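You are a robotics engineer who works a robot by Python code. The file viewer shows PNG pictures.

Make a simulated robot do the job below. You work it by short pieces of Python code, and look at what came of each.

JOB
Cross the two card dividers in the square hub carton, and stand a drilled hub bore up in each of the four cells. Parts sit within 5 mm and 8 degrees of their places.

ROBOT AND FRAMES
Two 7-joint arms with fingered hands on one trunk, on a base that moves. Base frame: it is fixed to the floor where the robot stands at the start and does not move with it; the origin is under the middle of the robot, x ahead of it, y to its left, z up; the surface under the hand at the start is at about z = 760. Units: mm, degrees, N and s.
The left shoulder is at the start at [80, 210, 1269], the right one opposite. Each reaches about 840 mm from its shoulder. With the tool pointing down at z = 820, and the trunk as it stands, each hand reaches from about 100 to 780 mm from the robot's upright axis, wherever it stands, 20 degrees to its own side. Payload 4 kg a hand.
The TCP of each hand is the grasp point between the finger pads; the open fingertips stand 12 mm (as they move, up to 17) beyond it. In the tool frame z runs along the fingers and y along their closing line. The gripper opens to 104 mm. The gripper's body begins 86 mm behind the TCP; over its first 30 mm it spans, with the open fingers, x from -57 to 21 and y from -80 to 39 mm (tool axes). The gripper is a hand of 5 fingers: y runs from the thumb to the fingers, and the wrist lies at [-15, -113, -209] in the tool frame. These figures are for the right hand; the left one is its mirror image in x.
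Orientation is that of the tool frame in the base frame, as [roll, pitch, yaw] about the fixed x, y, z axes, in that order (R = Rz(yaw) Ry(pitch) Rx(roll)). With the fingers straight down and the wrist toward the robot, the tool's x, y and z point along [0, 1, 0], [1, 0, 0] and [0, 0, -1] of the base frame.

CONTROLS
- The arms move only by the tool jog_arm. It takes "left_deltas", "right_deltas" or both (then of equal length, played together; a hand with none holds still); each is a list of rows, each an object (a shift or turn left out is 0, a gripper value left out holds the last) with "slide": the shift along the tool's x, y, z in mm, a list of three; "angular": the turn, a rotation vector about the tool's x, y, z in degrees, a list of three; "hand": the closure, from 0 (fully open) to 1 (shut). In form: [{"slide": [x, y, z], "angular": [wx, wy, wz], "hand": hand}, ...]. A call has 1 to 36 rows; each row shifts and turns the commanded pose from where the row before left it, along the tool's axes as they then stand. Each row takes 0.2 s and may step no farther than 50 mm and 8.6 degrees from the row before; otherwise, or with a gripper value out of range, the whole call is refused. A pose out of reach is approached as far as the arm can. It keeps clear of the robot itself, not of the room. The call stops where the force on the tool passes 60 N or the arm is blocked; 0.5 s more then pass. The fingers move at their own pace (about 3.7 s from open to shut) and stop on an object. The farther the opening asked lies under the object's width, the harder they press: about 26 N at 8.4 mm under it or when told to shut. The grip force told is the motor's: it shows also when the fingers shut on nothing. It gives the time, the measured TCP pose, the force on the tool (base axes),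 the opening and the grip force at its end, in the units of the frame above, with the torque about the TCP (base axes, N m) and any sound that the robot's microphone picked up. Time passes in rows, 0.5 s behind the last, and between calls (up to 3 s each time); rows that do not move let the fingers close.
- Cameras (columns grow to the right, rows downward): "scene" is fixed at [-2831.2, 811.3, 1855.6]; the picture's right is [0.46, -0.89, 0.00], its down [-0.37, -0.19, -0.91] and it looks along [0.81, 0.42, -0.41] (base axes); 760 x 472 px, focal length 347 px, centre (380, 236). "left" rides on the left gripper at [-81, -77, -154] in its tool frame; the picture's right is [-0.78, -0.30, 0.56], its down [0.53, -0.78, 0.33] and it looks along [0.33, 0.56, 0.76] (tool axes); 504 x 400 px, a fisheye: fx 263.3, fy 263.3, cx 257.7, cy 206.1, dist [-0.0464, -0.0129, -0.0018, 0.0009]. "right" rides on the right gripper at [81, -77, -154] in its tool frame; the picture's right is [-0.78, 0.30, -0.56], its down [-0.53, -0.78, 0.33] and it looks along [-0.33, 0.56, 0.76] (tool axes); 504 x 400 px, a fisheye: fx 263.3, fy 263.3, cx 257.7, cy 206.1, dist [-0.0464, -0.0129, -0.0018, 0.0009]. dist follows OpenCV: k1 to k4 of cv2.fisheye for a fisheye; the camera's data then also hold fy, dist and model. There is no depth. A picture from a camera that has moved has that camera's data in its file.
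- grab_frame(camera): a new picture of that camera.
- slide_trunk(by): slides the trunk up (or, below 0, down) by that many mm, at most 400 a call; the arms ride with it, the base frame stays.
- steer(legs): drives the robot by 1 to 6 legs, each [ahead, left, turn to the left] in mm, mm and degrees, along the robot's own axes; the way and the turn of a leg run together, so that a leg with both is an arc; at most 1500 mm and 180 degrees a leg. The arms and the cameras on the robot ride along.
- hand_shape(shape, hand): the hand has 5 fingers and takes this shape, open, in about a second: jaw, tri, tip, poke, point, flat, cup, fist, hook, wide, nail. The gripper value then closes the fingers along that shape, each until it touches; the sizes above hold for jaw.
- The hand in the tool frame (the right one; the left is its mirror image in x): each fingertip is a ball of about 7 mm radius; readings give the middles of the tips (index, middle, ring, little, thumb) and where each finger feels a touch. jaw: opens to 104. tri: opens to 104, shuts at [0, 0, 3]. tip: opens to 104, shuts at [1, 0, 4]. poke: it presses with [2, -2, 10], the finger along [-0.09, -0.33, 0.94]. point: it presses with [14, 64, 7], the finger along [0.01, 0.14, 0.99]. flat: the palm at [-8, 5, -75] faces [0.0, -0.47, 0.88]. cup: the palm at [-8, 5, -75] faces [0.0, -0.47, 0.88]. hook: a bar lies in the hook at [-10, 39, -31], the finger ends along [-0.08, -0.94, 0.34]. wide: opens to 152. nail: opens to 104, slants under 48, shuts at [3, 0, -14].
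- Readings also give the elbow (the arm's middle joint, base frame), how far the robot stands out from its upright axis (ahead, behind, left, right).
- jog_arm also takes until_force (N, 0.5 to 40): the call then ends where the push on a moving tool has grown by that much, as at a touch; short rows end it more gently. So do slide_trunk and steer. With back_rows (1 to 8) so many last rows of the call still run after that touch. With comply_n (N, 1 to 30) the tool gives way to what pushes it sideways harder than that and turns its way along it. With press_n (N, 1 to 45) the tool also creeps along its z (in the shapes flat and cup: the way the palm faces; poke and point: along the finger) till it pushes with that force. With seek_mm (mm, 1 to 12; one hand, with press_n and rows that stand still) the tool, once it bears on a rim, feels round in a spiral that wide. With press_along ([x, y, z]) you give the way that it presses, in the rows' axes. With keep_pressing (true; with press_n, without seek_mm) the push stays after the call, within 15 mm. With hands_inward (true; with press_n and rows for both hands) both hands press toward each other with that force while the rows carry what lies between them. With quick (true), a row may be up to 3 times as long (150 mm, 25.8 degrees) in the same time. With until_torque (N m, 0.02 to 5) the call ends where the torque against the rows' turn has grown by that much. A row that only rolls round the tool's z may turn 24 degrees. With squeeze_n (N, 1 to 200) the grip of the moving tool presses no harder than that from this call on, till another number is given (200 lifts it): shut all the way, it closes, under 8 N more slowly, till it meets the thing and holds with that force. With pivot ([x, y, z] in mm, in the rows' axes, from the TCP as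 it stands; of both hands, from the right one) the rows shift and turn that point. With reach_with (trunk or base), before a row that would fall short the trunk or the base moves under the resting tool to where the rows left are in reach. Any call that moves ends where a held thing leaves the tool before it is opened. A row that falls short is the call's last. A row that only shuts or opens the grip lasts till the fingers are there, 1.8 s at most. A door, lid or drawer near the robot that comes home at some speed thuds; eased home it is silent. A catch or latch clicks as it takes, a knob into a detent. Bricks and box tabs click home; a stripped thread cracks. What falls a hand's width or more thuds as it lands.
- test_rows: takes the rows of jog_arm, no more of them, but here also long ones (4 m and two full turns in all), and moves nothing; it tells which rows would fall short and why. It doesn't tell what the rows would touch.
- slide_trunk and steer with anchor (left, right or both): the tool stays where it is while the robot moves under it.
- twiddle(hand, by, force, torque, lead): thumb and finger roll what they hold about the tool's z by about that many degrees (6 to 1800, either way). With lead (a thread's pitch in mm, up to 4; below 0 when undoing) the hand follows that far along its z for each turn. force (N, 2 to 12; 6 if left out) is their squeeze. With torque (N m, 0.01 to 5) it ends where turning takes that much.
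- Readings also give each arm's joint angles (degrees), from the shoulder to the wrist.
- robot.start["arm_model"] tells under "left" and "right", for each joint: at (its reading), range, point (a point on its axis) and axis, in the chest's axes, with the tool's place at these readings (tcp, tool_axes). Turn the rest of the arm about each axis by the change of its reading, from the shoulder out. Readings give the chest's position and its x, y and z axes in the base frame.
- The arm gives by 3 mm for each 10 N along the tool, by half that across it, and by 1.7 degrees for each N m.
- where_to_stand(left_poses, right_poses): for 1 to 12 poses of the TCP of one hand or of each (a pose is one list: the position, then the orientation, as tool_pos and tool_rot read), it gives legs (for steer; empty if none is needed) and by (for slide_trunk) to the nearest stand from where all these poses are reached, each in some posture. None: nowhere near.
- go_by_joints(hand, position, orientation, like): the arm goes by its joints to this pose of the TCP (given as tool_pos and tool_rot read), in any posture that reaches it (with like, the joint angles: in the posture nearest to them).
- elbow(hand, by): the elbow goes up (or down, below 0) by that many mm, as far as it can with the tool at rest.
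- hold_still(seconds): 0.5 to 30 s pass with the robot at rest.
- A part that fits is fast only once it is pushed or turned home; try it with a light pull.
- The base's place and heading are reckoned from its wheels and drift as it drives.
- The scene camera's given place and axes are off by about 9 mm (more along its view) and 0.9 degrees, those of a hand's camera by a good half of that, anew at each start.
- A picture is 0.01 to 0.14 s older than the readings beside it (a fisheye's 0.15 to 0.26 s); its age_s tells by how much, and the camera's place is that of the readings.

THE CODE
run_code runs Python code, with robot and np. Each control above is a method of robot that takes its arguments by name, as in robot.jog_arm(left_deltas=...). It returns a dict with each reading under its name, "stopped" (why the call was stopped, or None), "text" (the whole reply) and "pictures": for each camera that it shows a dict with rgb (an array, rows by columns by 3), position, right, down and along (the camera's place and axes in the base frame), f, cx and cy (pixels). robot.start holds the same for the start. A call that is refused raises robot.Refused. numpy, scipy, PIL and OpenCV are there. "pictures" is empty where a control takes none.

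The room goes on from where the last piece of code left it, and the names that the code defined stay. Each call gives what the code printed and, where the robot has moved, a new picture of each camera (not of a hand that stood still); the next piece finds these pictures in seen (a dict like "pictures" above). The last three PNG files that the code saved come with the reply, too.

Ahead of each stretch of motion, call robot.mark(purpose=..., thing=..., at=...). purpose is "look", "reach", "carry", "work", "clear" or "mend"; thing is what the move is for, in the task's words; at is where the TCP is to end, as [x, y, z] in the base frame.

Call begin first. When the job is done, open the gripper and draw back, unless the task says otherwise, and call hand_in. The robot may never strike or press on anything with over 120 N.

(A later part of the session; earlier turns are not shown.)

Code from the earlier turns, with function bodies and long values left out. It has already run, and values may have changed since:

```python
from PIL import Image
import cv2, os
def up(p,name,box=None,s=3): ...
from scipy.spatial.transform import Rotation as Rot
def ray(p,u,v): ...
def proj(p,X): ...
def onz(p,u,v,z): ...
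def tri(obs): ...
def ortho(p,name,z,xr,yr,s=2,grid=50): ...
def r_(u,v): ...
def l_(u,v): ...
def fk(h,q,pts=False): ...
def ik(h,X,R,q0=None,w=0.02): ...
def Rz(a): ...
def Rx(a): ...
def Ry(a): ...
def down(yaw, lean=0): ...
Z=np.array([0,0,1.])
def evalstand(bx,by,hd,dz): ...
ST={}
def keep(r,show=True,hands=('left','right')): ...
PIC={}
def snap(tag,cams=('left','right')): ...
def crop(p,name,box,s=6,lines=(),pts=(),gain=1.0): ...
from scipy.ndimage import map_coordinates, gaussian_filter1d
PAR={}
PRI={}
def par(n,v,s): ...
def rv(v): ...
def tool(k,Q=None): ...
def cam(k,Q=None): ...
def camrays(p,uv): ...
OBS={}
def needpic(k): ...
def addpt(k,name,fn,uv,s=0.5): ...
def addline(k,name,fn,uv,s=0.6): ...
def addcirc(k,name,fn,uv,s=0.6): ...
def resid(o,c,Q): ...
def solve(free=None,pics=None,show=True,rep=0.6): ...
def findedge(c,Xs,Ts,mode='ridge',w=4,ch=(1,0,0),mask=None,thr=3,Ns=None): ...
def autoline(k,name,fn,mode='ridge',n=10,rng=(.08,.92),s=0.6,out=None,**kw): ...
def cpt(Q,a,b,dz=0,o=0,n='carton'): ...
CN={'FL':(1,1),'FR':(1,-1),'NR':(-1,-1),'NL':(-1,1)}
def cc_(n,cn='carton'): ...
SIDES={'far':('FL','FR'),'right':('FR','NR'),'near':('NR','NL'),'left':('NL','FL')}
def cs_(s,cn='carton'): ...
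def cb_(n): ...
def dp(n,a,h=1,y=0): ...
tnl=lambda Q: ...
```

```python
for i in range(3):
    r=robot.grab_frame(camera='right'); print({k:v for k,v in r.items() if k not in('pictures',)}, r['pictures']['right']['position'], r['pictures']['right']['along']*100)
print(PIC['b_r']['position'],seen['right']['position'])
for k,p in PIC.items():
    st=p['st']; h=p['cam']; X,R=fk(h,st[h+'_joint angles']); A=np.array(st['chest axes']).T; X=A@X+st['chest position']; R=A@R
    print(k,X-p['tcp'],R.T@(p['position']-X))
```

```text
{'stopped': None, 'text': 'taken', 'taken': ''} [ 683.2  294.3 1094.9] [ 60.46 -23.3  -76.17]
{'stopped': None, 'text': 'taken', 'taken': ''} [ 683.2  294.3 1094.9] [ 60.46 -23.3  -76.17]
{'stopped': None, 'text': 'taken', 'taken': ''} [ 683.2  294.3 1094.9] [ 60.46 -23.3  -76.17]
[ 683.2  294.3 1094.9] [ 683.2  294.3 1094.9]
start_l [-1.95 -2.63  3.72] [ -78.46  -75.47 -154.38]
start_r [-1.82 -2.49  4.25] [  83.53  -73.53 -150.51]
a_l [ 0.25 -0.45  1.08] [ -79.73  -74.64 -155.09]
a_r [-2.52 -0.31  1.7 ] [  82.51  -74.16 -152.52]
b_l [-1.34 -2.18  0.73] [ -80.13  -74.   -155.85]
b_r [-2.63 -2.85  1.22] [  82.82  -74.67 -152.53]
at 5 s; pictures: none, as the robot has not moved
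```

```python
def chest(): return np.array(ST['chest position']),np.array(ST['chest axes']).T
def ikw(h,X,R,q0=None):
    o,A=chest(); q,e=ik(h,A.T@(np.array(X)-o),A.T@R,ST[h+'_joint angles'] if q0 is None else q0); return q,e
C=np.r_[PAR['carton'][:2],0]; cy=PAR['carton'][2]; cu,cv_=Rz(cy)[:,0],Rz(cy)[:,1]
for v,l in((-20,0),(-20,8),(-20,12),(20,20),(20,30)):
    for z in(800,880): print(v,l,z,*ikw('right',C+v*cv_+z*Z,down(cy,l)))
for l in(0,10,20,30):
    for z in(800,880): print('left',l,z,*ikw('left',C+z*Z,down(cy-90,l),[0,60,0,40,20,-80,-90]))
par('hsize',[33.5,857],[3,6])
for n,xy in dict(A=(884,202),B=(877,95),C=(874,-6),D=(729,-3)).items(): par('h'+n,xy,[20,20])
def htop(n): return lambda Q:(np.r_[Q['h'+n],Q['hsize'][1]],Z,Q['hsize'][0])
def autocirc(k,name,fn,angs=None,s=.6,mode='dark',ch=(0,0,1),**kw):
    C,N,r=fn(PAR); e1=np.cross([0,1,0],N) if abs(N[1])<.8 else np.cross([0,0,1],N); e1/=np.linalg.norm(e1); e2=np.cross(N,e1)
    a=np.radians(np.arange(0,360,10) if angs is None else angs); E=np.cos(a)[:,None]*e1+np.sin(a)[:,None]*e2
    uv=findedge(cam(k),C+r*E,np.cross(N,E),mode,ch=ch,Ns=E,**kw); addcirc(k,name,fn,uv,s); return uv
ims=[]
for k in('start_r','a_r','start_l'):
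    ims.append(np.hstack([ortho(cam(k),None,856,(PAR['h'+n][0]-45,PAR['h'+n][0]+45),(PAR['h'+n][1]-45,PAR['h'+n][1]+45),4,0) for n in 'ABCD']))
Image.fromarray(np.vstack(ims)).save('o1.png')
```

```text
-20 0 800 [-36.92  74.95   1.38   5.   -28.36 -51.7   48.01] 1.815330949037205
-20 0 880 [-37.4   76.85   3.63  16.63 -26.71 -64.04  40.75] 0.050269315677309016
-20 8 800 [-35.81  67.09   7.38  19.5  -24.07 -52.18  42.11] 0.040384905170737326
-20 8 880 [-36.55  70.45   8.19  28.55 -22.46 -63.81  37.28] 0.02692741166752774
-20 12 800 [-35.52  64.13  10.06  24.55 -21.42 -51.44  39.54] 0.030555491477404852
-20 12 880 [-36.27  67.96  10.39  32.88 -20.07 -63.06  35.81] 0.021779309002906807
20 20 800 [-36.34  66.88  12.49  17.51 -19.08 -43.18  42.58] 0.04300571654931581
20 20 880 [-37.57  69.44  13.04  28.24 -17.56 -55.97  39.12] 0.026122148391201666
20 30 800 [-36.23  60.82  19.66  26.33 -10.04 -40.02  34.02] 0.02532880973908279
20 30 880 [-37.48  63.85  18.78  36.43 -10.12 -52.85  34.39] 0.016955974415818493
left 0 800 [   7.32   75.28    8.08    5.     28.74  -84.6  -102.34] 12.324593780968463
left 0 880 [  7.37  82.79   8.12   5.    28.58 -92.11 -97.65] 4.134883606927339
left 10 800 [   6.56   65.69    8.05   22.85   30.8   -86.45 -104.48] 0.009603983493226149
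left 10 880 [  6.12  69.56   7.77  30.94  30.94 -96.12 -97.5 ] 0.004745028753498247
left 20 800 [   5.89   54.97    7.78   41.31   33.69  -85.57 -106.88] 0.003436900158752576
left 20 880 [  5.67  60.21   7.53  47.57  33.35 -94.62 -99.83] 0.0030512185530357054
left 30 800 [   5.64   46.67    7.82   53.29   36.9   -81.39 -111.48] 0.0054434642806996825
left 30 880 [   5.59   52.36    7.42   59.52   35.93  -90.47 -103.78] 0.00496545614124966
at 5 s; pictures: o1.png
```

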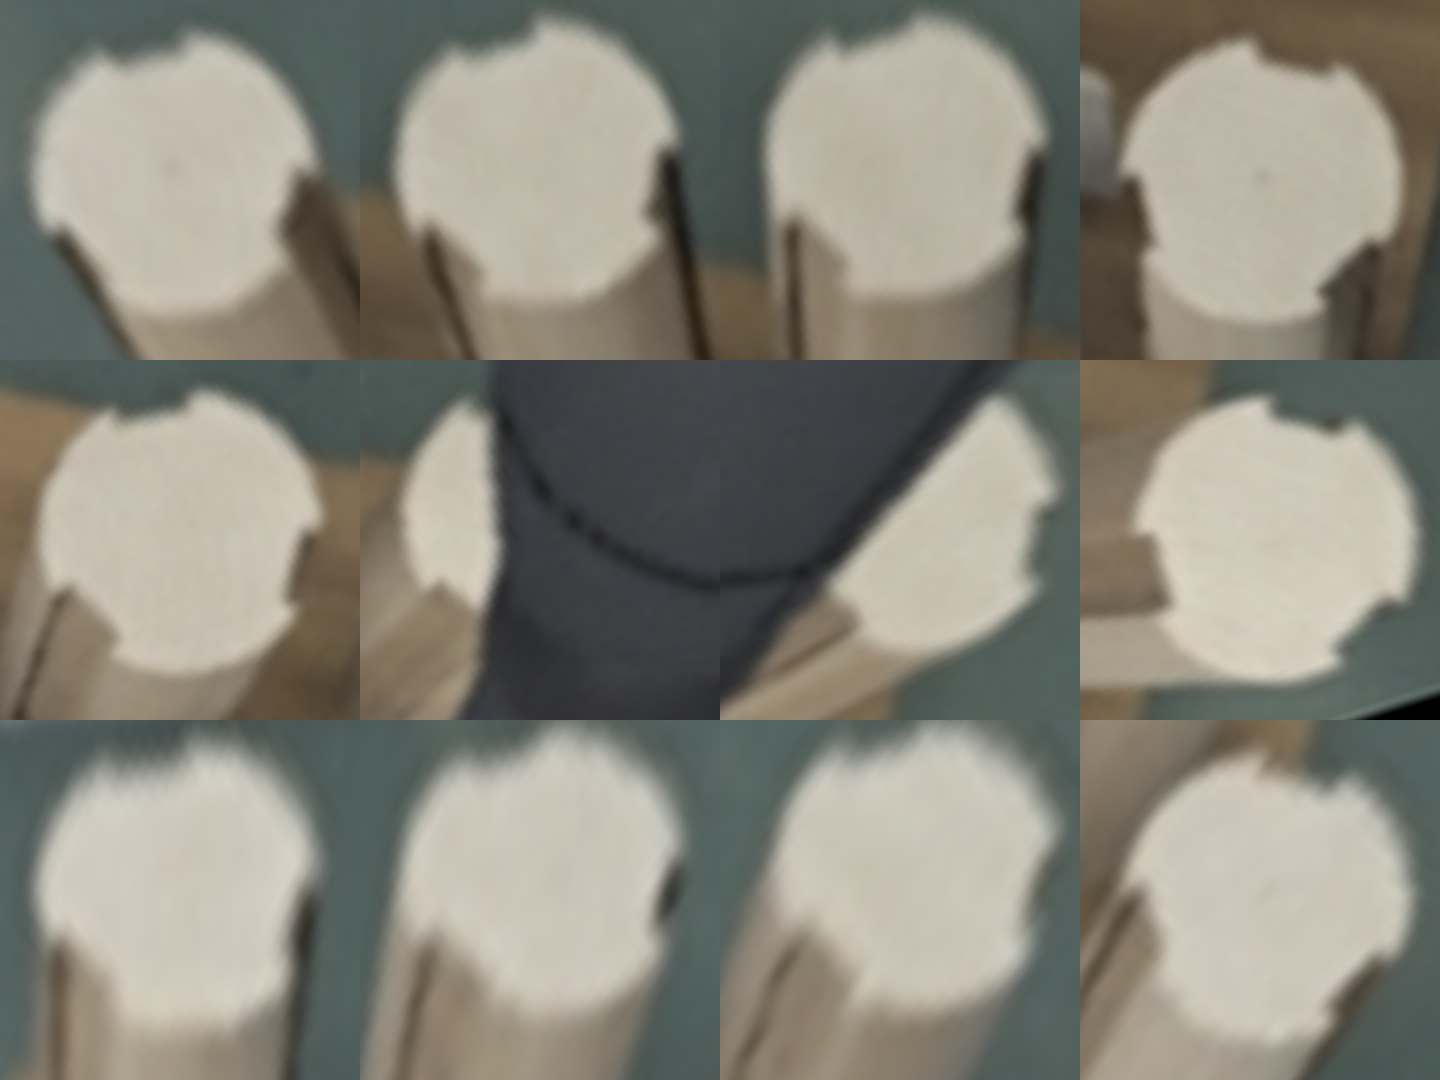

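```python
SLOT=dict(A=14,B=17,C=14,D=-16)
def solidangs(n): return np.concatenate([SLOT[n]+60+120*i+np.linspace(-30,30,5) for i in range(3)])
for it in range(2):
    for k,ns in(('start_r','ABCD'),('start_l','ABCD'),('a_r','AD')):
        for n in ns: autocirc(k,'top'+n,htop(n),solidangs(n))
    solve(show=it==1,rep=1)
def meas(h): return np.array(ST[h+'_tool_pos']),Rot.from_euler('xyz',ST[h+'_tool_rot'],degrees=True).as_matrix()
CMD={h:meas(h) for h in('left','right')}
def rlog(R): return np.degrees(Rot.from_matrix(R).as_rotvec())
def curve(h,wps,blend=35,vmax=45,wmax=8):
    W=[CMD[h]]+[(np.array(X,float),R) for X,R in wps]; Xs=[W[0][0]]; Qs=[Rot.from_matrix(W[0][1]).as_quat()]
    for (X0,R0_),(X1,R1) in zip(W[:-1],W[1:]):
        w=rlog(R0_.T@R1); n=max(2,int(max(np.linalg.norm(X1-X0),np.linalg.norm(w)*45/8)))
        for f in np.arange(1,n+1)/n:
            Xs.append(X0+(X1-X0)*f); q=Rot.from_matrix(R0_@rv(w*f)).as_quat(); Qs.append(q if q@Qs[-1]>0 else -q)
    A=np.c_[np.array(Xs),np.array(Qs)]; m=min(blend,len(A)-1)
    if len(W)>2 and m>1:
        B=np.r_[2*A[0]-A[m:0:-1],A,2*A[-1]-A[-2:-m-2:-1]]; ker=np.bartlett(2*m+1); ker/=ker.sum()
        A=np.stack([np.convolve(B[:,j],ker,'valid') for j in range(7)],1)
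    Rs=Rot.from_quat(A[:,3:]); d=np.maximum(np.linalg.norm(np.diff(A[:,:3],axis=0),axis=1)/vmax,np.degrees((Rs[:-1].inv()*Rs[1:]).magnitude())/wmax)+1e-9
    return A,np.r_[0,np.cumsum(d)]
def profile(n):
    v=np.ones(n)
    if n>=4: v[0]=.5; v[-1]=.35; v[-2]=.7
    return np.r_[0,np.cumsum(v)]/v.sum()
def plan(paths,hand=None,nmin=1,**kw):
    cs={h:curve(h,w,**kw) for h,w in paths.items()}; L=max(c[1][-1] for c in cs.values()); n=nmin
    while np.diff(profile(n)).max()*L>1.0001: n+=1
    rows={}; poses={}
    for h,(A,s) in cs.items():
        B=np.stack([np.interp(profile(n)*s[-1],s,A[:,j]) for j in range(7)],1); Rs=Rot.from_quat(B[:,3:]).as_matrix()
        rows[h]=[dict(slide=(Rs[i].T@(B[i+1,:3]-B[i,:3])).tolist(),angular=rlog(Rs[i].T@Rs[i+1]).tolist()) for i in range(n)]
        poses[h]=[(B[i,:3],Rs[i]) for i in range(n+1)]
        if hand and h in hand:
            v=hand[h]; v=v if isinstance(v,list) else [(0,v)]
            for f,o in v: rows[h][min(n-1,int(f*n))]['hand']=float(np.clip(1-o/104,0,1))
    return rows,poses
def test(paths,**kw):
    rows,poses=plan(paths,**kw); print(len(next(iter(rows.values()))),'rows:',robot.test_rows(**{h+'_deltas':r for h,r in rows.items()})['text']); return poses
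def go(paths,hand=None,opts=None,**kw):
    rows,poses=plan(paths,hand,**kw); r=keep(robot.jog_arm(**{h+'_deltas':x for h,x in rows.items()},**(opts or {})),hands=list(paths))
    for h in paths:
        X,R=meas(h); Xc,Rc=poses[h][-1]; print('  off',h,X-Xc,rlog(R@Rc.T))
        CMD[h]=(X,R) if r['stopped'] else (Xc,Rc)
    return r
def grip(h,o,n=1,**opts):
    r=keep(robot.jog_arm(**{h+'_deltas':[dict(hand=float(np.clip(1-o/104,0,1)))]+[{}]*(n-1)},**opts),hands=[h]); print('  tips',r[h+'_fingertips']); return r
d=PAR['d1']; top=PAR['tablez'][1]+PAR['dsize'][1]
G1=np.r_[d[:2],top-13]+21*Rz(d[2])[:,1]; RG1=down(d[2],25); print(G1)
robot.mark(purpose='reach',thing='first card divider',at=G1.tolist())
r=keep(robot.hand_shape(shape='tri',hand='right'),hands=['right']); print(r['right_fingertips'])
pth={'right':[(G1+45*Z,RG1)]}
test(pth)
r=go(pth,{'right':30},nmin=11); print(r['text']); snap('c')
up(PIC['c_r'],'r.png',None,2.5)
```

```text
cam_left [ 0.4  -0.95 -0.53  0.21 -0.14  0.23] +- [2.37 2.28 2.03 0.17 0.17 0.31]
cam_right [-0.18  1.07 -2.12 -0.13 -0.08 -0.11] +- [2.3  2.23 1.95 0.2  0.15 0.31]
base0 [-0.96 -2.83 -0.01] +- [2.02 2.73 0.17]
carton [798.56 492.22  10.52] +- [2.68 2.5  0.32]
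csize [156.06 156.   812.29] +- [0.94 0.84 2.1 ]
tablez [755.38 761.79] +- [2.63 2.64]
dsize [150.12  54.89] +- [1.08 2.07]
d1 [736.61 124.59 -12.3 ] +- [2.73 2.6  0.52]
d2 [795.59 111.73 -12.23] +- [2.91 2.74 0.54]
hsize [ 35.19 857.45] +- [0.23 2.22]
hA [884.51 202.6 ] +- [2.94 2.76]
hB [880.49  95.16] +- [3.23 2.95]
hC [878.84  -7.87] +- [3.53 3.21]
hD [727.96  -3.57] +- [3.08 2.87]
  res ('a_r', 'cNL') 1.09
  res ('b_r', 'd1end1') 1.33
[741.08 145.11 803.69]
t 5.5 stopped None
  right [774.0, 228.6, 940.7] [-179.9, 0.1, 100.2] F [0.3, 0.6, 0.1] M [-0.01, 0.0, 0.0] open 102.1 0.1 q [-24.2, 49.4, 11.6, 86.0, -17.2, -97.4, 5.7]
[[8.2, 58.5, 3.0], [-8.8, 59.3, 4.2], [-25.0, -6.8, -51.2], [-36.3, -9.1, -56.2], [0.0, -58.4, 2.5]]
6 rows: every row is in reach
right fingertips at the last pose, as now bent (base frame): [[799.0, 139.0, 850.0], [797.0, 124.0, 842.0], [724.0, 101.0, 885.0], [719.0, 90.0, 885.0], [683.0, 156.0, 848.0]]
t 8.2 stopped None
  right [742.0, 142.5, 849.0] [-179.9, -25.2, 77.5] F [-0.5, 0.7, 0.3] M [0.01, -0.04, 0.01] open 31.4 0.0 q [-23.8, 21.3, 28.4, 104.7, -0.6, -80.6, 24.3]
   right joints allow a turn about the tool's z of [180.0, -210.0]
  off right [ 0.92 -2.61  0.31] [ 0.21  0.05 -0.16]
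t: 8.2
left_tool_pos: [508.2, 589.9, 912.9]
left_tool_rot: [-179.9, 0.1, 100.2]
left_contact_force: [-0.1, 0.2, 0.1]
left_moment: [0.02, 0.02, -0.03]
left_opening: 103.8
left_gripper_force: 0.0
left_shape: jaw
left_fingertips: [[-6.5, 57.9, 3.0], [11.0, 59.0, 4.5], [27.6, 59.4, -0.4], [43.1, 56.5, -18.5], [0.3, -59.2, 2.2]]
left_joint angles: [35.0, 23.1, -2.3, 125.9, 22.0, -114.8, -17.2]
left_elbow: [287.6, 489.8, 854.9]
right_tool_pos: [742.0, 142.5, 849.0]
right_tool_rot: [-179.9, -25.2, 77.5]
right_contact_force: [-0.5, 0.7, 0.3]
right_moment: [0.01, -0.04, 0.01]
right_opening: 31.4
right_gripper_force: 0.0
right_shape: tri
right_fingertips: [[8.1, 21.7, 4.5], [-7.9, 22.1, 2.4], [-25.1, -6.9, -54.5], [-36.3, -8.8, -62.1], [-0.5, -23.3, 2.9]]
right_joint angles: [-23.8, 21.3, 28.4, 104.7, -0.6, -80.6, 24.3]
right_elbow: [368.1, 66.9, 853.9]
right joints allow a turn about the tool's z of: [180.0, -210.0]
trunk travel left (down, up): [-514.0, 326.0]
robot x, y, heading: [180.0, 199.6, 10.1]
stands out: [595.0, 270.0, 387.0, 295.0]
chest position: [181.1, 201.3, 1138.7]
chest axes: [[0.9842, 0.1771, -0.002], [-0.1771, 0.9842, -0.0004], [0.0019, 0.0008, 1.0]]
at 8 s; pictures: scene, right, r.png
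```

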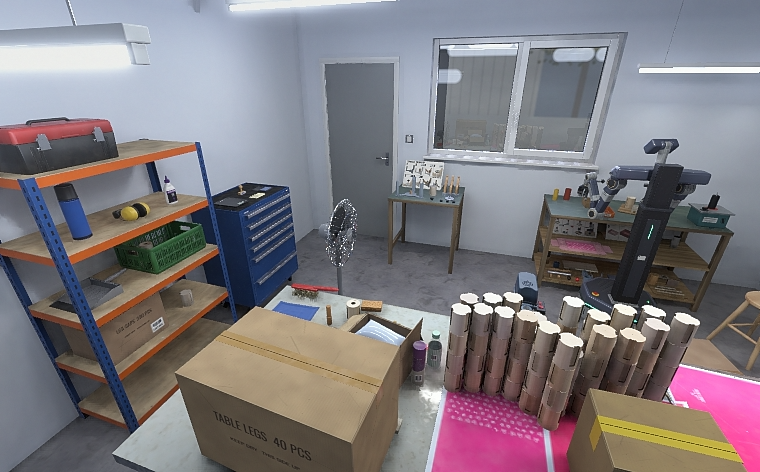

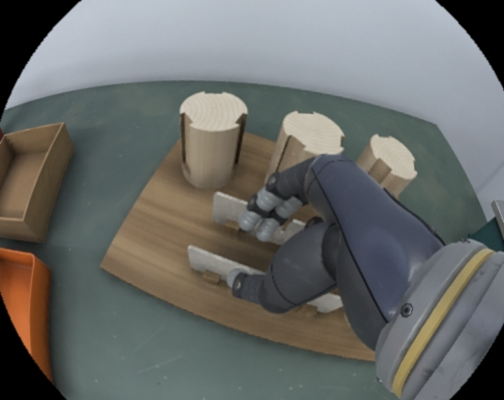

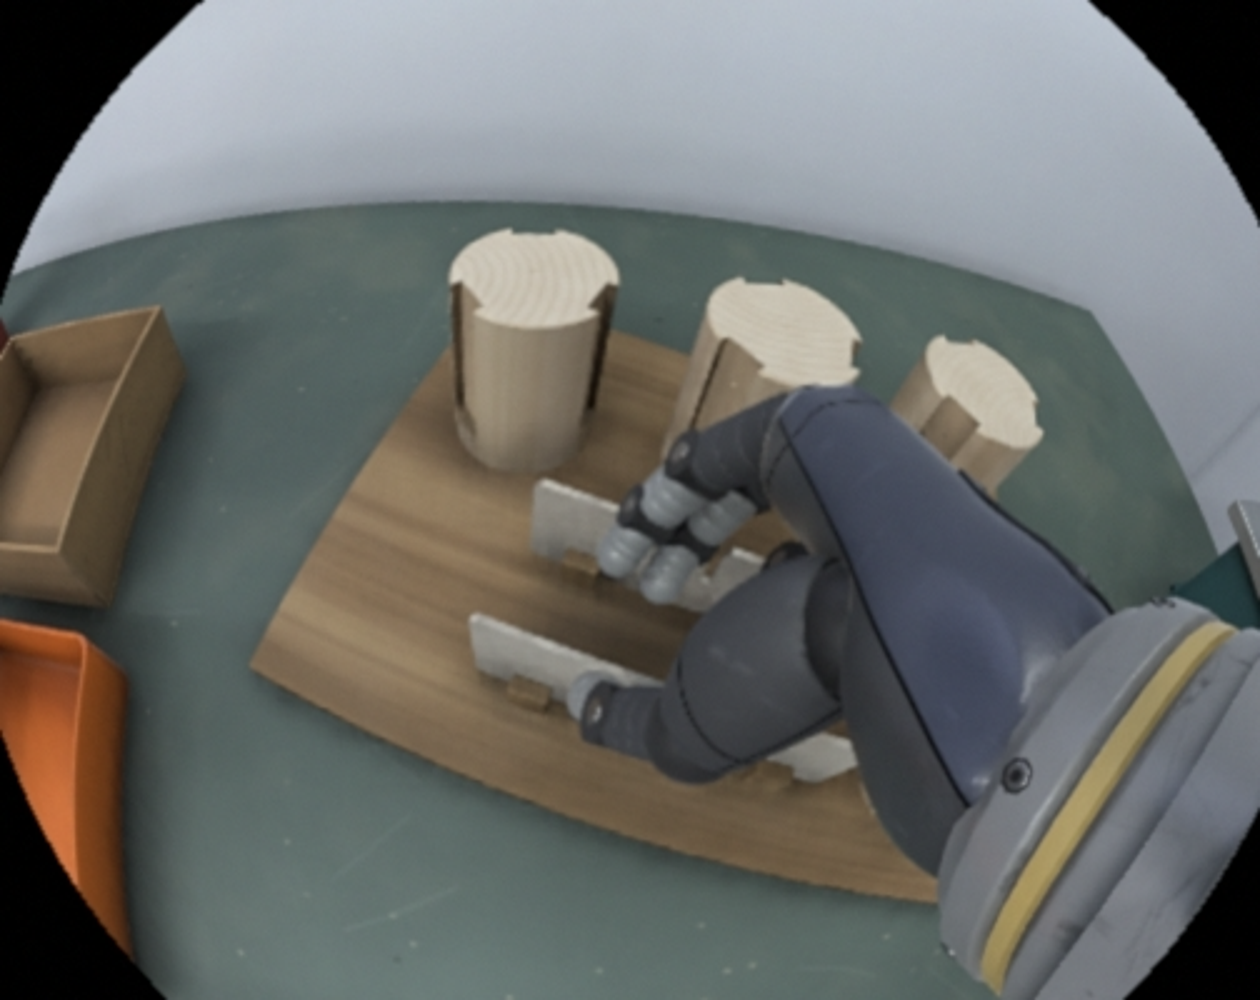

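```python
k='c_r'
addpt(k,'tnl',tnl,(249/2.5-.3,663/2.5-.3),1)
def dl(n,a0,h0,a1,h1,y=0): return lambda Q:(dp(n,a0,h0,y)(Q),dp(n,a1,h1,y)(Q))
for it in range(2):
    for n in 'ABC': autocirc(k,'top'+n,htop(n),solidangs(n),w=6,mask=lambda a:not(300<a[0]<350 and a[1]>148))
    for s in('right','far','near'): autoline(k,'rim'+s,cs_(s),w=5)
    solve(show=it==1,rep=1)
def ball(c,X,r=7):
    d=X-c['position']; d/=np.linalg.norm(d); e1=np.cross(d,[1,0,0.3]); e1/=np.linalg.norm(e1); e2=np.cross(d,e1); a=np.linspace(0,2*np.pi,20)
    return X+r*(np.cos(a)[:,None]*e1+np.sin(a)[:,None]*e2)
def tipsof(k):
    X,R=tool(k); return [X+R@t for t in PIC[k]['st'][PIC[k]['cam']+'_fingertips']]
def dout(n): return [dp(n,a,h)(PAR) for a,h in((1,1),(-1,1),(-1,0),(1,0),(1,1))]
c=cam(k)
crop(c,'c1.png',(175,175,320,305),8,[dout('d1'),dout('d2')]+[(ball(c,t),(0,255,0)) for t in tipsof(k)],[dp('d2',0)(PAR)])
crop(c,'c2.png',(175,175,320,305),8)
```

```text
cam_left [-2.37 -0.79 -0.32  0.16 -0.25  0.47] +- [1.95 2.01 1.89 0.16 0.16 0.26]
cam_right [-4.44 -0.01 -2.23 -0.21 -0.12  0.11] +- [1.52 1.86 1.7  0.15 0.11 0.26]
base0 [-0.51 -2.28  0.02] +- [1.88 2.49 0.16]
carton [799.84 487.44  10.34] +- [2.31 1.34 0.27]
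csize [156.33 156.14 812.27] +- [0.78 0.74 1.67]
tablez [755.36 763.06] +- [2.32 2.23]
dsize [149.88  54.61] +- [1.01 1.81]
d1 [736.4  120.14 -12.51] +- [2.07 1.83 0.5 ]
d2 [795.33 107.03 -12.4 ] +- [2.23 1.94 0.52]
hsize [ 35.16 858.44] +- [0.19 1.72]
hA [884.34 197.47] +- [2.28 1.77]
hB [880.35  90.13] +- [2.38 2.09]
hC [878.65 -12.69] +- [2.49 2.46]
hD [727.41  -7.86] +- [2.29 2.18]
  res ('a_r', 'cNL') 1.11
  res ('b_r', 'd1end1') 1.35
at 8 s; pictures: c1.png, c2.png
```

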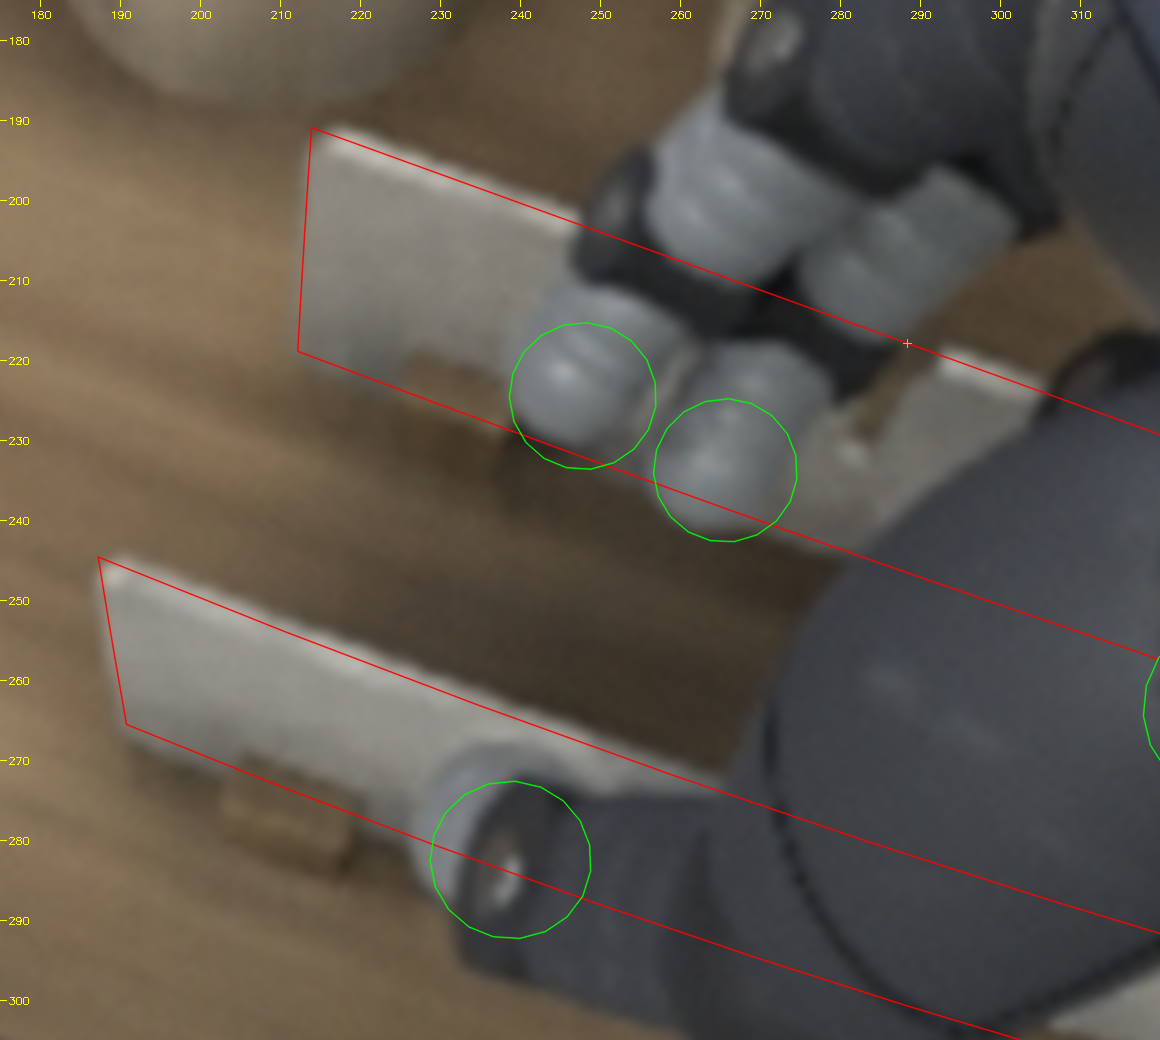

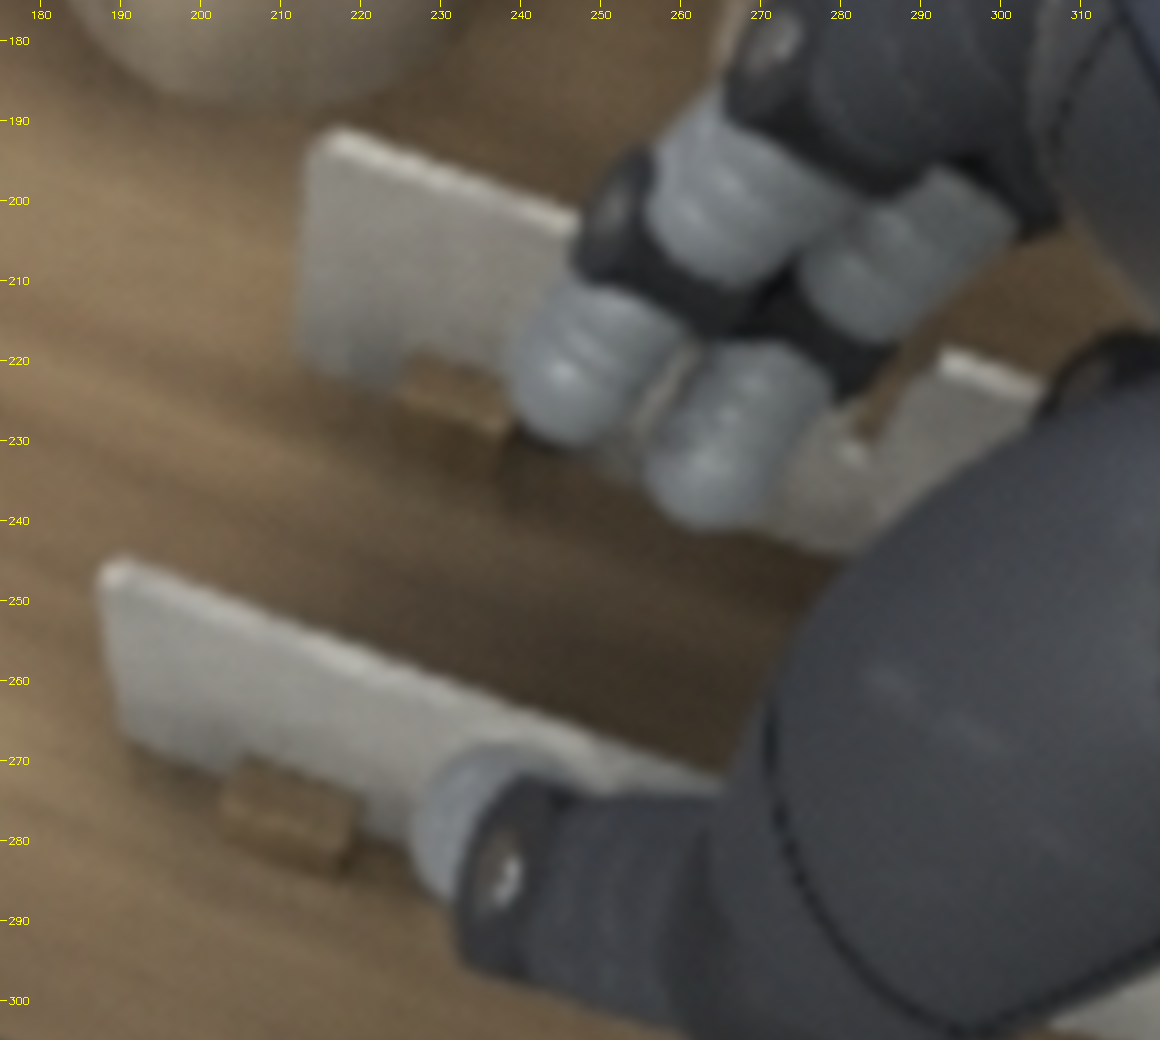

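```python
for k,p in PIC.items(): print(k,p['R'].T@(p['position']-p['tcp']))
def orth(M): U,_,V=np.linalg.svd(M); return U@V
MT={'right':np.array([81.,-77,-154]),'left':np.array([-81.,-77,-154])}
MR={h:orth(np.mean([p['R'].T@np.array([p['right'],p['down'],p['along']]).T for p in PIC.values() if p['cam']==h],0)) for h in MT}
def fuse(p):
    if 'X0' not in p:
        h=p['cam']; R2=orth(np.array([p['right'],p['down'],p['along']]).T)@MR[h].T; p['R0']=orth(R2+p['R']); p['X0']=(p['tcp']+p['position']-R2@MT[h])/2
    return p['X0'],p['R0']
def tool(k,Q=None):
    Q=Q or PAR; X,R=fuse(PIC[k]); e=Q.get('e_'+k,np.zeros(6)); X=X+e[:3]; R=rv(e[3:])@R
    if k.startswith('start'):
        b=Q['base0']; X=Rz(b[2])@X+[b[0],b[1],0]; R=Rz(b[2])@R
    return X,R
def cam(k,Q=None):
    Q=Q or PAR; p=PIC[k]; h=p['cam']; c=Q['cam_'+h]; X,R=tool(k,Q); q=dict(p); q['position']=X+R@(MT[h]+c[:3])
    q['right'],q['down'],q['along']=(R@rv(c[3:])@MR[h]).T; return q
def addtip(k,i,uv,s=1.):
    t=np.array(PIC[k]['st'][PIC[k]['cam']+'_fingertips'][i])
    def f(Q): X,R=tool(k,Q); return X+R@t
    addpt(k,'tip%d'%i,f,uv,s)
k='c_r'
addtip(k,0,(246.3,221.6));addtip(k,1,(264.1,232.3));addtip(k,4,(236.4,278))
for key in list(OBS):
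    if 'end' in key[1]: o=OBS[key]; OBS[key]=o[:3]+(1.2,)
autoline(k,'d1top',dl('d1',1,1,.25,1),w=3,thr=1.5); autoline(k,'d2top',dl('d2',1,1,.6,1),w=3,thr=1.5)
autoline('b_r','d1top',dl('d1',-1,1,-.1,1),w=3,thr=1.5); autoline('b_r','d2top',dl('d2',-1,1,-.2,1),w=3,thr=1.5);autoline('a_r','d1top',dl('d1',-1,1,1,1),w=3,thr=1.5)
solve(rep=1)
for n in('d1','d2'):
    for y in(2,-2):
        uv=autoline(k,'tmp',dl(n,1,1,.6,1,y),'dark',w=1.8,out=np.sign(y)*Rz(-12)[:,0],thr=1); print(n,y,np.mean([(onz(cam(k),*a,dp(n,0)(PAR)[2])-dp(n,0)(PAR))@Rz(PAR[n][2])[:,0] for a in uv]))
del OBS[(k,'tmp')]
print(tool(k)[0],CMD['right'][0])
```

```text
start_l [ -80.9   -77.88 -157.96]
start_r [  80.83  -76.14 -154.48]
a_l [ -80.34  -74.83 -155.93]
a_r [  82.65  -77.1  -154.01]
b_l [ -82.26  -75.99 -156.32]
b_r [  80.54  -77.78 -153.71]
c_l [ -82.38  -75.91 -156.32]
c_r [  81.69  -76.71 -153.62]
cam_left [-3.15 -1.61 -2.57  0.15 -0.15  0.58] +- [1.92 1.76 1.74 0.16 0.16 0.24]
cam_right [-5.5  -1.27 -2.85 -0.2  -0.03  0.24] +- [0.94 0.97 1.33 0.15 0.11 0.24]
base0 [-0.75 -2.87  0.06] +- [1.72 2.44 0.16]
carton [799.28 486.51  10.2 ] +- [1.69 1.04 0.25]
csize [156.57 156.45 812.74] +- [0.67 0.62 1.57]
tablez [755.82 763.36] +- [2.25 2.17]
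dsize [149.89  54.83] +- [1.22 1.84]
d1 [734.48 119.1  -12.59] +- [1.07 0.94 0.36]
d2 [793.2  105.98 -12.52] +- [1.22 1.05 0.37]
hsize [ 35.16 858.54] +- [0.16 1.63]
hA [883.14 195.96] +- [1.31 0.88]
hB [878.72  88.61] +- [1.37 1.05]
hC [876.59 -14.12] +- [1.46 1.34]
hD [725.56  -9.  ] +- [1.36 1.11]
  res ('a_r', 'cNL') 1.13
  res ('b_r', 'd1end1') 1.38
  res ('c_r', 'tip4') 1.19
d1 2 1.4383603207287479
d1 -2 -1.5435594788219926
d2 2 1.681041662089445
d2 -2 -1.6979865765184439
[742.04 142.83 848.87] [741.08 145.11 848.69]
at 8 s; pictures: none, as the robot has not moved
```

```python
def sync(k): CMD[PIC[k]['cam']]=tool(k)
sync('c_r')
d=PAR['d1']; top=PAR['tablez'][1]+PAR['dsize'][1]
G1=np.r_[d[:2],top-13]+20*Rz(d[2])[:,1]; RG1=down(d[2],25)
r=go({'right':[(G1,RG1)]},{'right':20},nmin=4); snap('d',['right'])
r=grip('right',0,squeeze_n=12); snap('e',['right'])
Image.fromarray(np.hstack([crop(cam(k),None,(150,190,290,330),5,[dout('d1')]) for k in('d_r','e_r')])).save('c1.png')
```

```text
t 9.6 stopped None
  right [738.7, 138.4, 806.6] [-179.9, -25.1, 77.6] F [1.0, 0.8, 1.6] M [-0.07, 0.04, 0.0] open 18.8 0.0 q [-24.3, 15.3, 28.8, 101.8, 1.9, -72.5, 24.8]
   right_touch [None, None, [-28.9, -0.4, -31.8], None, None]
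   right joints allow a turn about the tool's z of [180.0, -200.0]
  off right [-0.14 -0.22  1.4 ] [0.12 0.07 0.23]
t 11.4 stopped None
  right [739.0, 138.4, 806.3] [-179.9, -25.1, 77.5] F [-0.1, -0.5, -0.2] M [0.0, -0.02, 0.01] open 0.8 8.4 q [-24.3, 15.3, 28.8, 101.8, 1.9, -72.4, 24.8]
   left_mean force [-0.06, 0.17, 0.05]
   right_mean force [-0.25, -0.13, 0.6]
   right_touch [[8.7, 0.4, 4.0], [-9.3, 0.9, 3.1], None, None, [-0.2, -2.0, 3.1]]
   right joints allow a turn about the tool's z of [180.0, -210.0]
  tips [[9.0, 6.3, 4.5], [-9.7, 6.1, 3.3], [-24.1, -5.9, -63.8], [-36.3, -6.4, -69.0], [0.2, -7.5, 2.8]]
at 11 s; pictures: scene, right, c1.png
```

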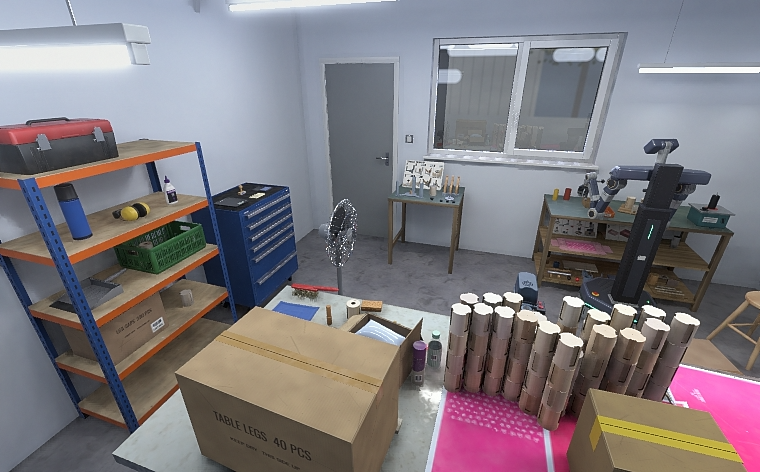

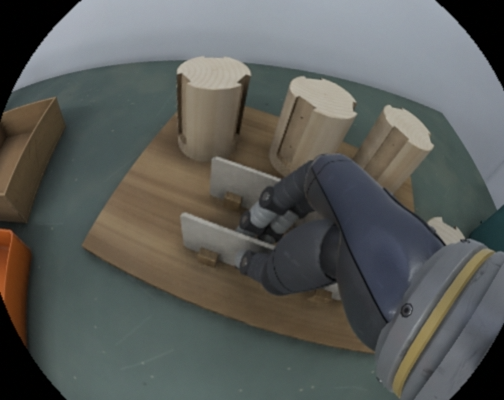

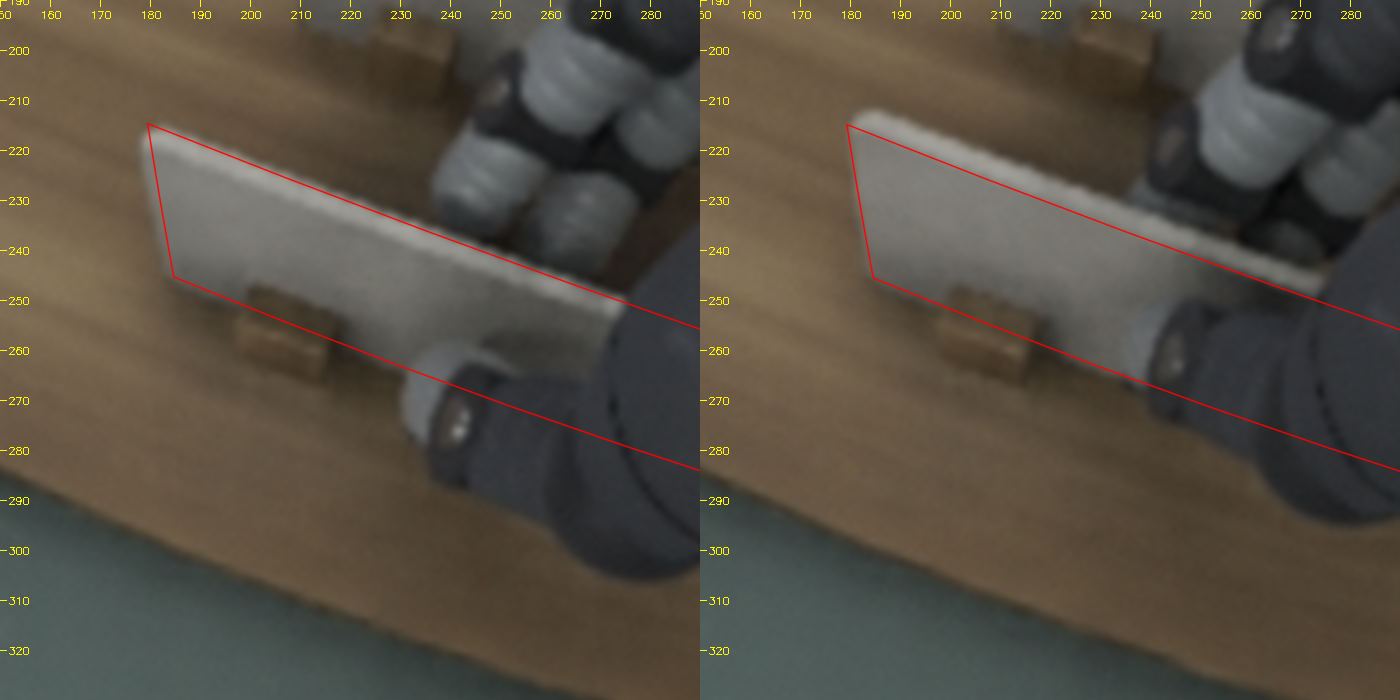

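```python
_resid=resid
def resid(o,c,Q):
    if o[0]=='f': return np.atleast_1d(o[1](Q))
    return _resid(o,c,Q)
def ftouch(Q):
    X,R=tool('d_r',Q); return (X+R@[-28.9,-.4,-31.8])[2]-(Q['tablez'][1]+Q['dsize'][1])
k='d_r'; needpic(k); OBS[(k,'touch')]=('f',ftouch,None,1.0)
for it in range(2):
    for n in 'ABC': autocirc(k,'top'+n,htop(n),solidangs(n),w=5)
    for s in('right',): autoline(k,'rim'+s,cs_(s),w=5)
    autoline(k,'d1top',dl('d1',1,1,.15,1),w=3.5,thr=1.5); autoline(k,'d2top',dl('d2',1,1,.3,1),w=3,thr=1.5)
    solve(show=it==1,rep=1)
print(PAR['e_c_r'],PAR['e_d_r'])
C=np.r_[PAR['carton'][:2],0]; cy=PAR['carton'][2]; cu,cv_=Rz(cy)[:,0],Rz(cy)[:,1]
X0,R0_=CMD['right']; H1=C+20*cv_+878*Z
pth={'right':[(X0+50*Z,R0_),(X0+100*Z+[0,70,0],down(-6,25)),(H1+25*Z-50*cv_,down(cy-2,25)),(H1,down(cy,25))]}
test(pth,blend=25)
```

```text
cam_left [-3.39 -1.11 -3.61  0.15 -0.14  0.69] +- [1.85 1.65 1.58 0.15 0.16 0.23]
cam_right [-4.82 -1.51 -4.03 -0.1  -0.04  0.36] +- [0.76 0.79 0.96 0.14 0.1  0.23]
base0 [-0.36 -1.86  0.09] +- [1.62 2.37 0.15]
carton [798.06 485.74  10.07] +- [1.54 0.92 0.23]
csize [155.77 155.72 815.2 ] +- [0.6  0.54 1.11]
tablez [758.2  765.86] +- [1.98 1.87]
dsize [149.18  55.54] +- [1.18 1.75]
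d1 [732.68 120.27 -12.52] +- [0.78 0.79 0.33]
d2 [791.28 106.93 -12.74] +- [0.88 0.92 0.35]
hsize [ 34.9  861.08] +- [0.14 1.07]
hA [881.04 196.13] +- [1.02 0.78]
hB [876.63  89.48] +- [1.04 0.91]
hC [874.29 -12.59] +- [1.17 1.15]
hD [723.96  -7.47] +- [1.14 0.92]
  res ('a_r', 'cNL') 1.1
  res ('b_r', 'd1end1') 1.42
  res ('c_r', 'tip4') 1.04
[-0.61  0.4   0.56  0.01 -0.04 -0.  ] [ 0.61 -0.14 -0.97  0.02  0.08 -0.03]
12 rows: every row is in reach
right fingertips at the last pose, as now bent (base frame): [[796.0, 516.0, 878.0], [799.0, 500.0, 871.0], [794.0, 457.0, 926.0], [796.0, 444.0, 925.0], [784.0, 506.0, 875.0]]
at 11 s; pictures: scene
```

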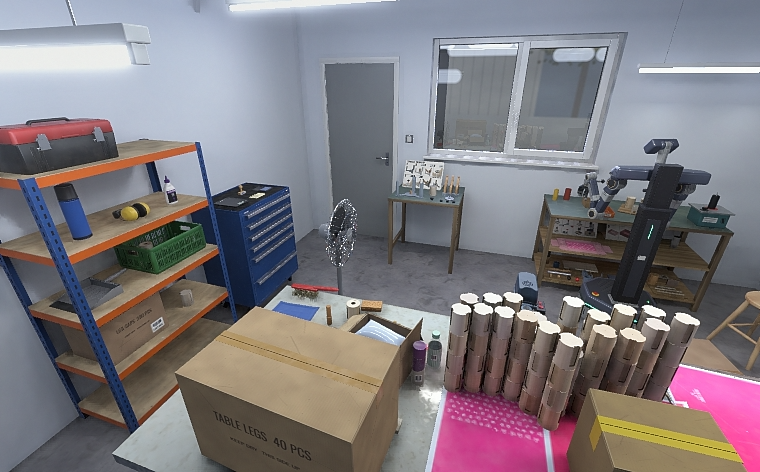

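```python
H1=C+20*cv_+870*Z
robot.mark(purpose='carry',thing='first card divider',at=(C+20*cv_+802*Z).tolist())
pth={'right':[(X0+50*Z,R0_),(X0+90*Z+[0,70,0],down(-6,25)),(H1+25*Z-50*cv_,down(cy-2,25)),(H1,down(cy,25))]}
r=go(pth,blend=25,vmax=40); snap('f')
crop(cam('f_r'),'c1.png',(130,120,370,340),5)
crop(cam('f_l'),'c2.png',(250,0,400,150),8)
```

```text
t 15.2 stopped None
  right [791.3, 504.2, 869.3] [179.7, -24.6, 100.4] F [-0.1, -0.7, -0.1] M [0.03, 0.03, -0.04] open 0.3 8.2 q [-37.0, 62.7, 12.6, 38.0, -11.6, -56.0, 37.4]
   right_touch [[8.5, 1.2, 3.8], [-7.4, 0.3, 3.4], None, None, [0.3, -2.3, 3.0]]
   right joints allow a turn about the tool's z of [30.0, -60.0]
  off right [-3.27 -1.23 -0.7 ] [-0.35 -0.34  0.2 ]
at 15 s; pictures: scene, right, c1.png, c2.png
```

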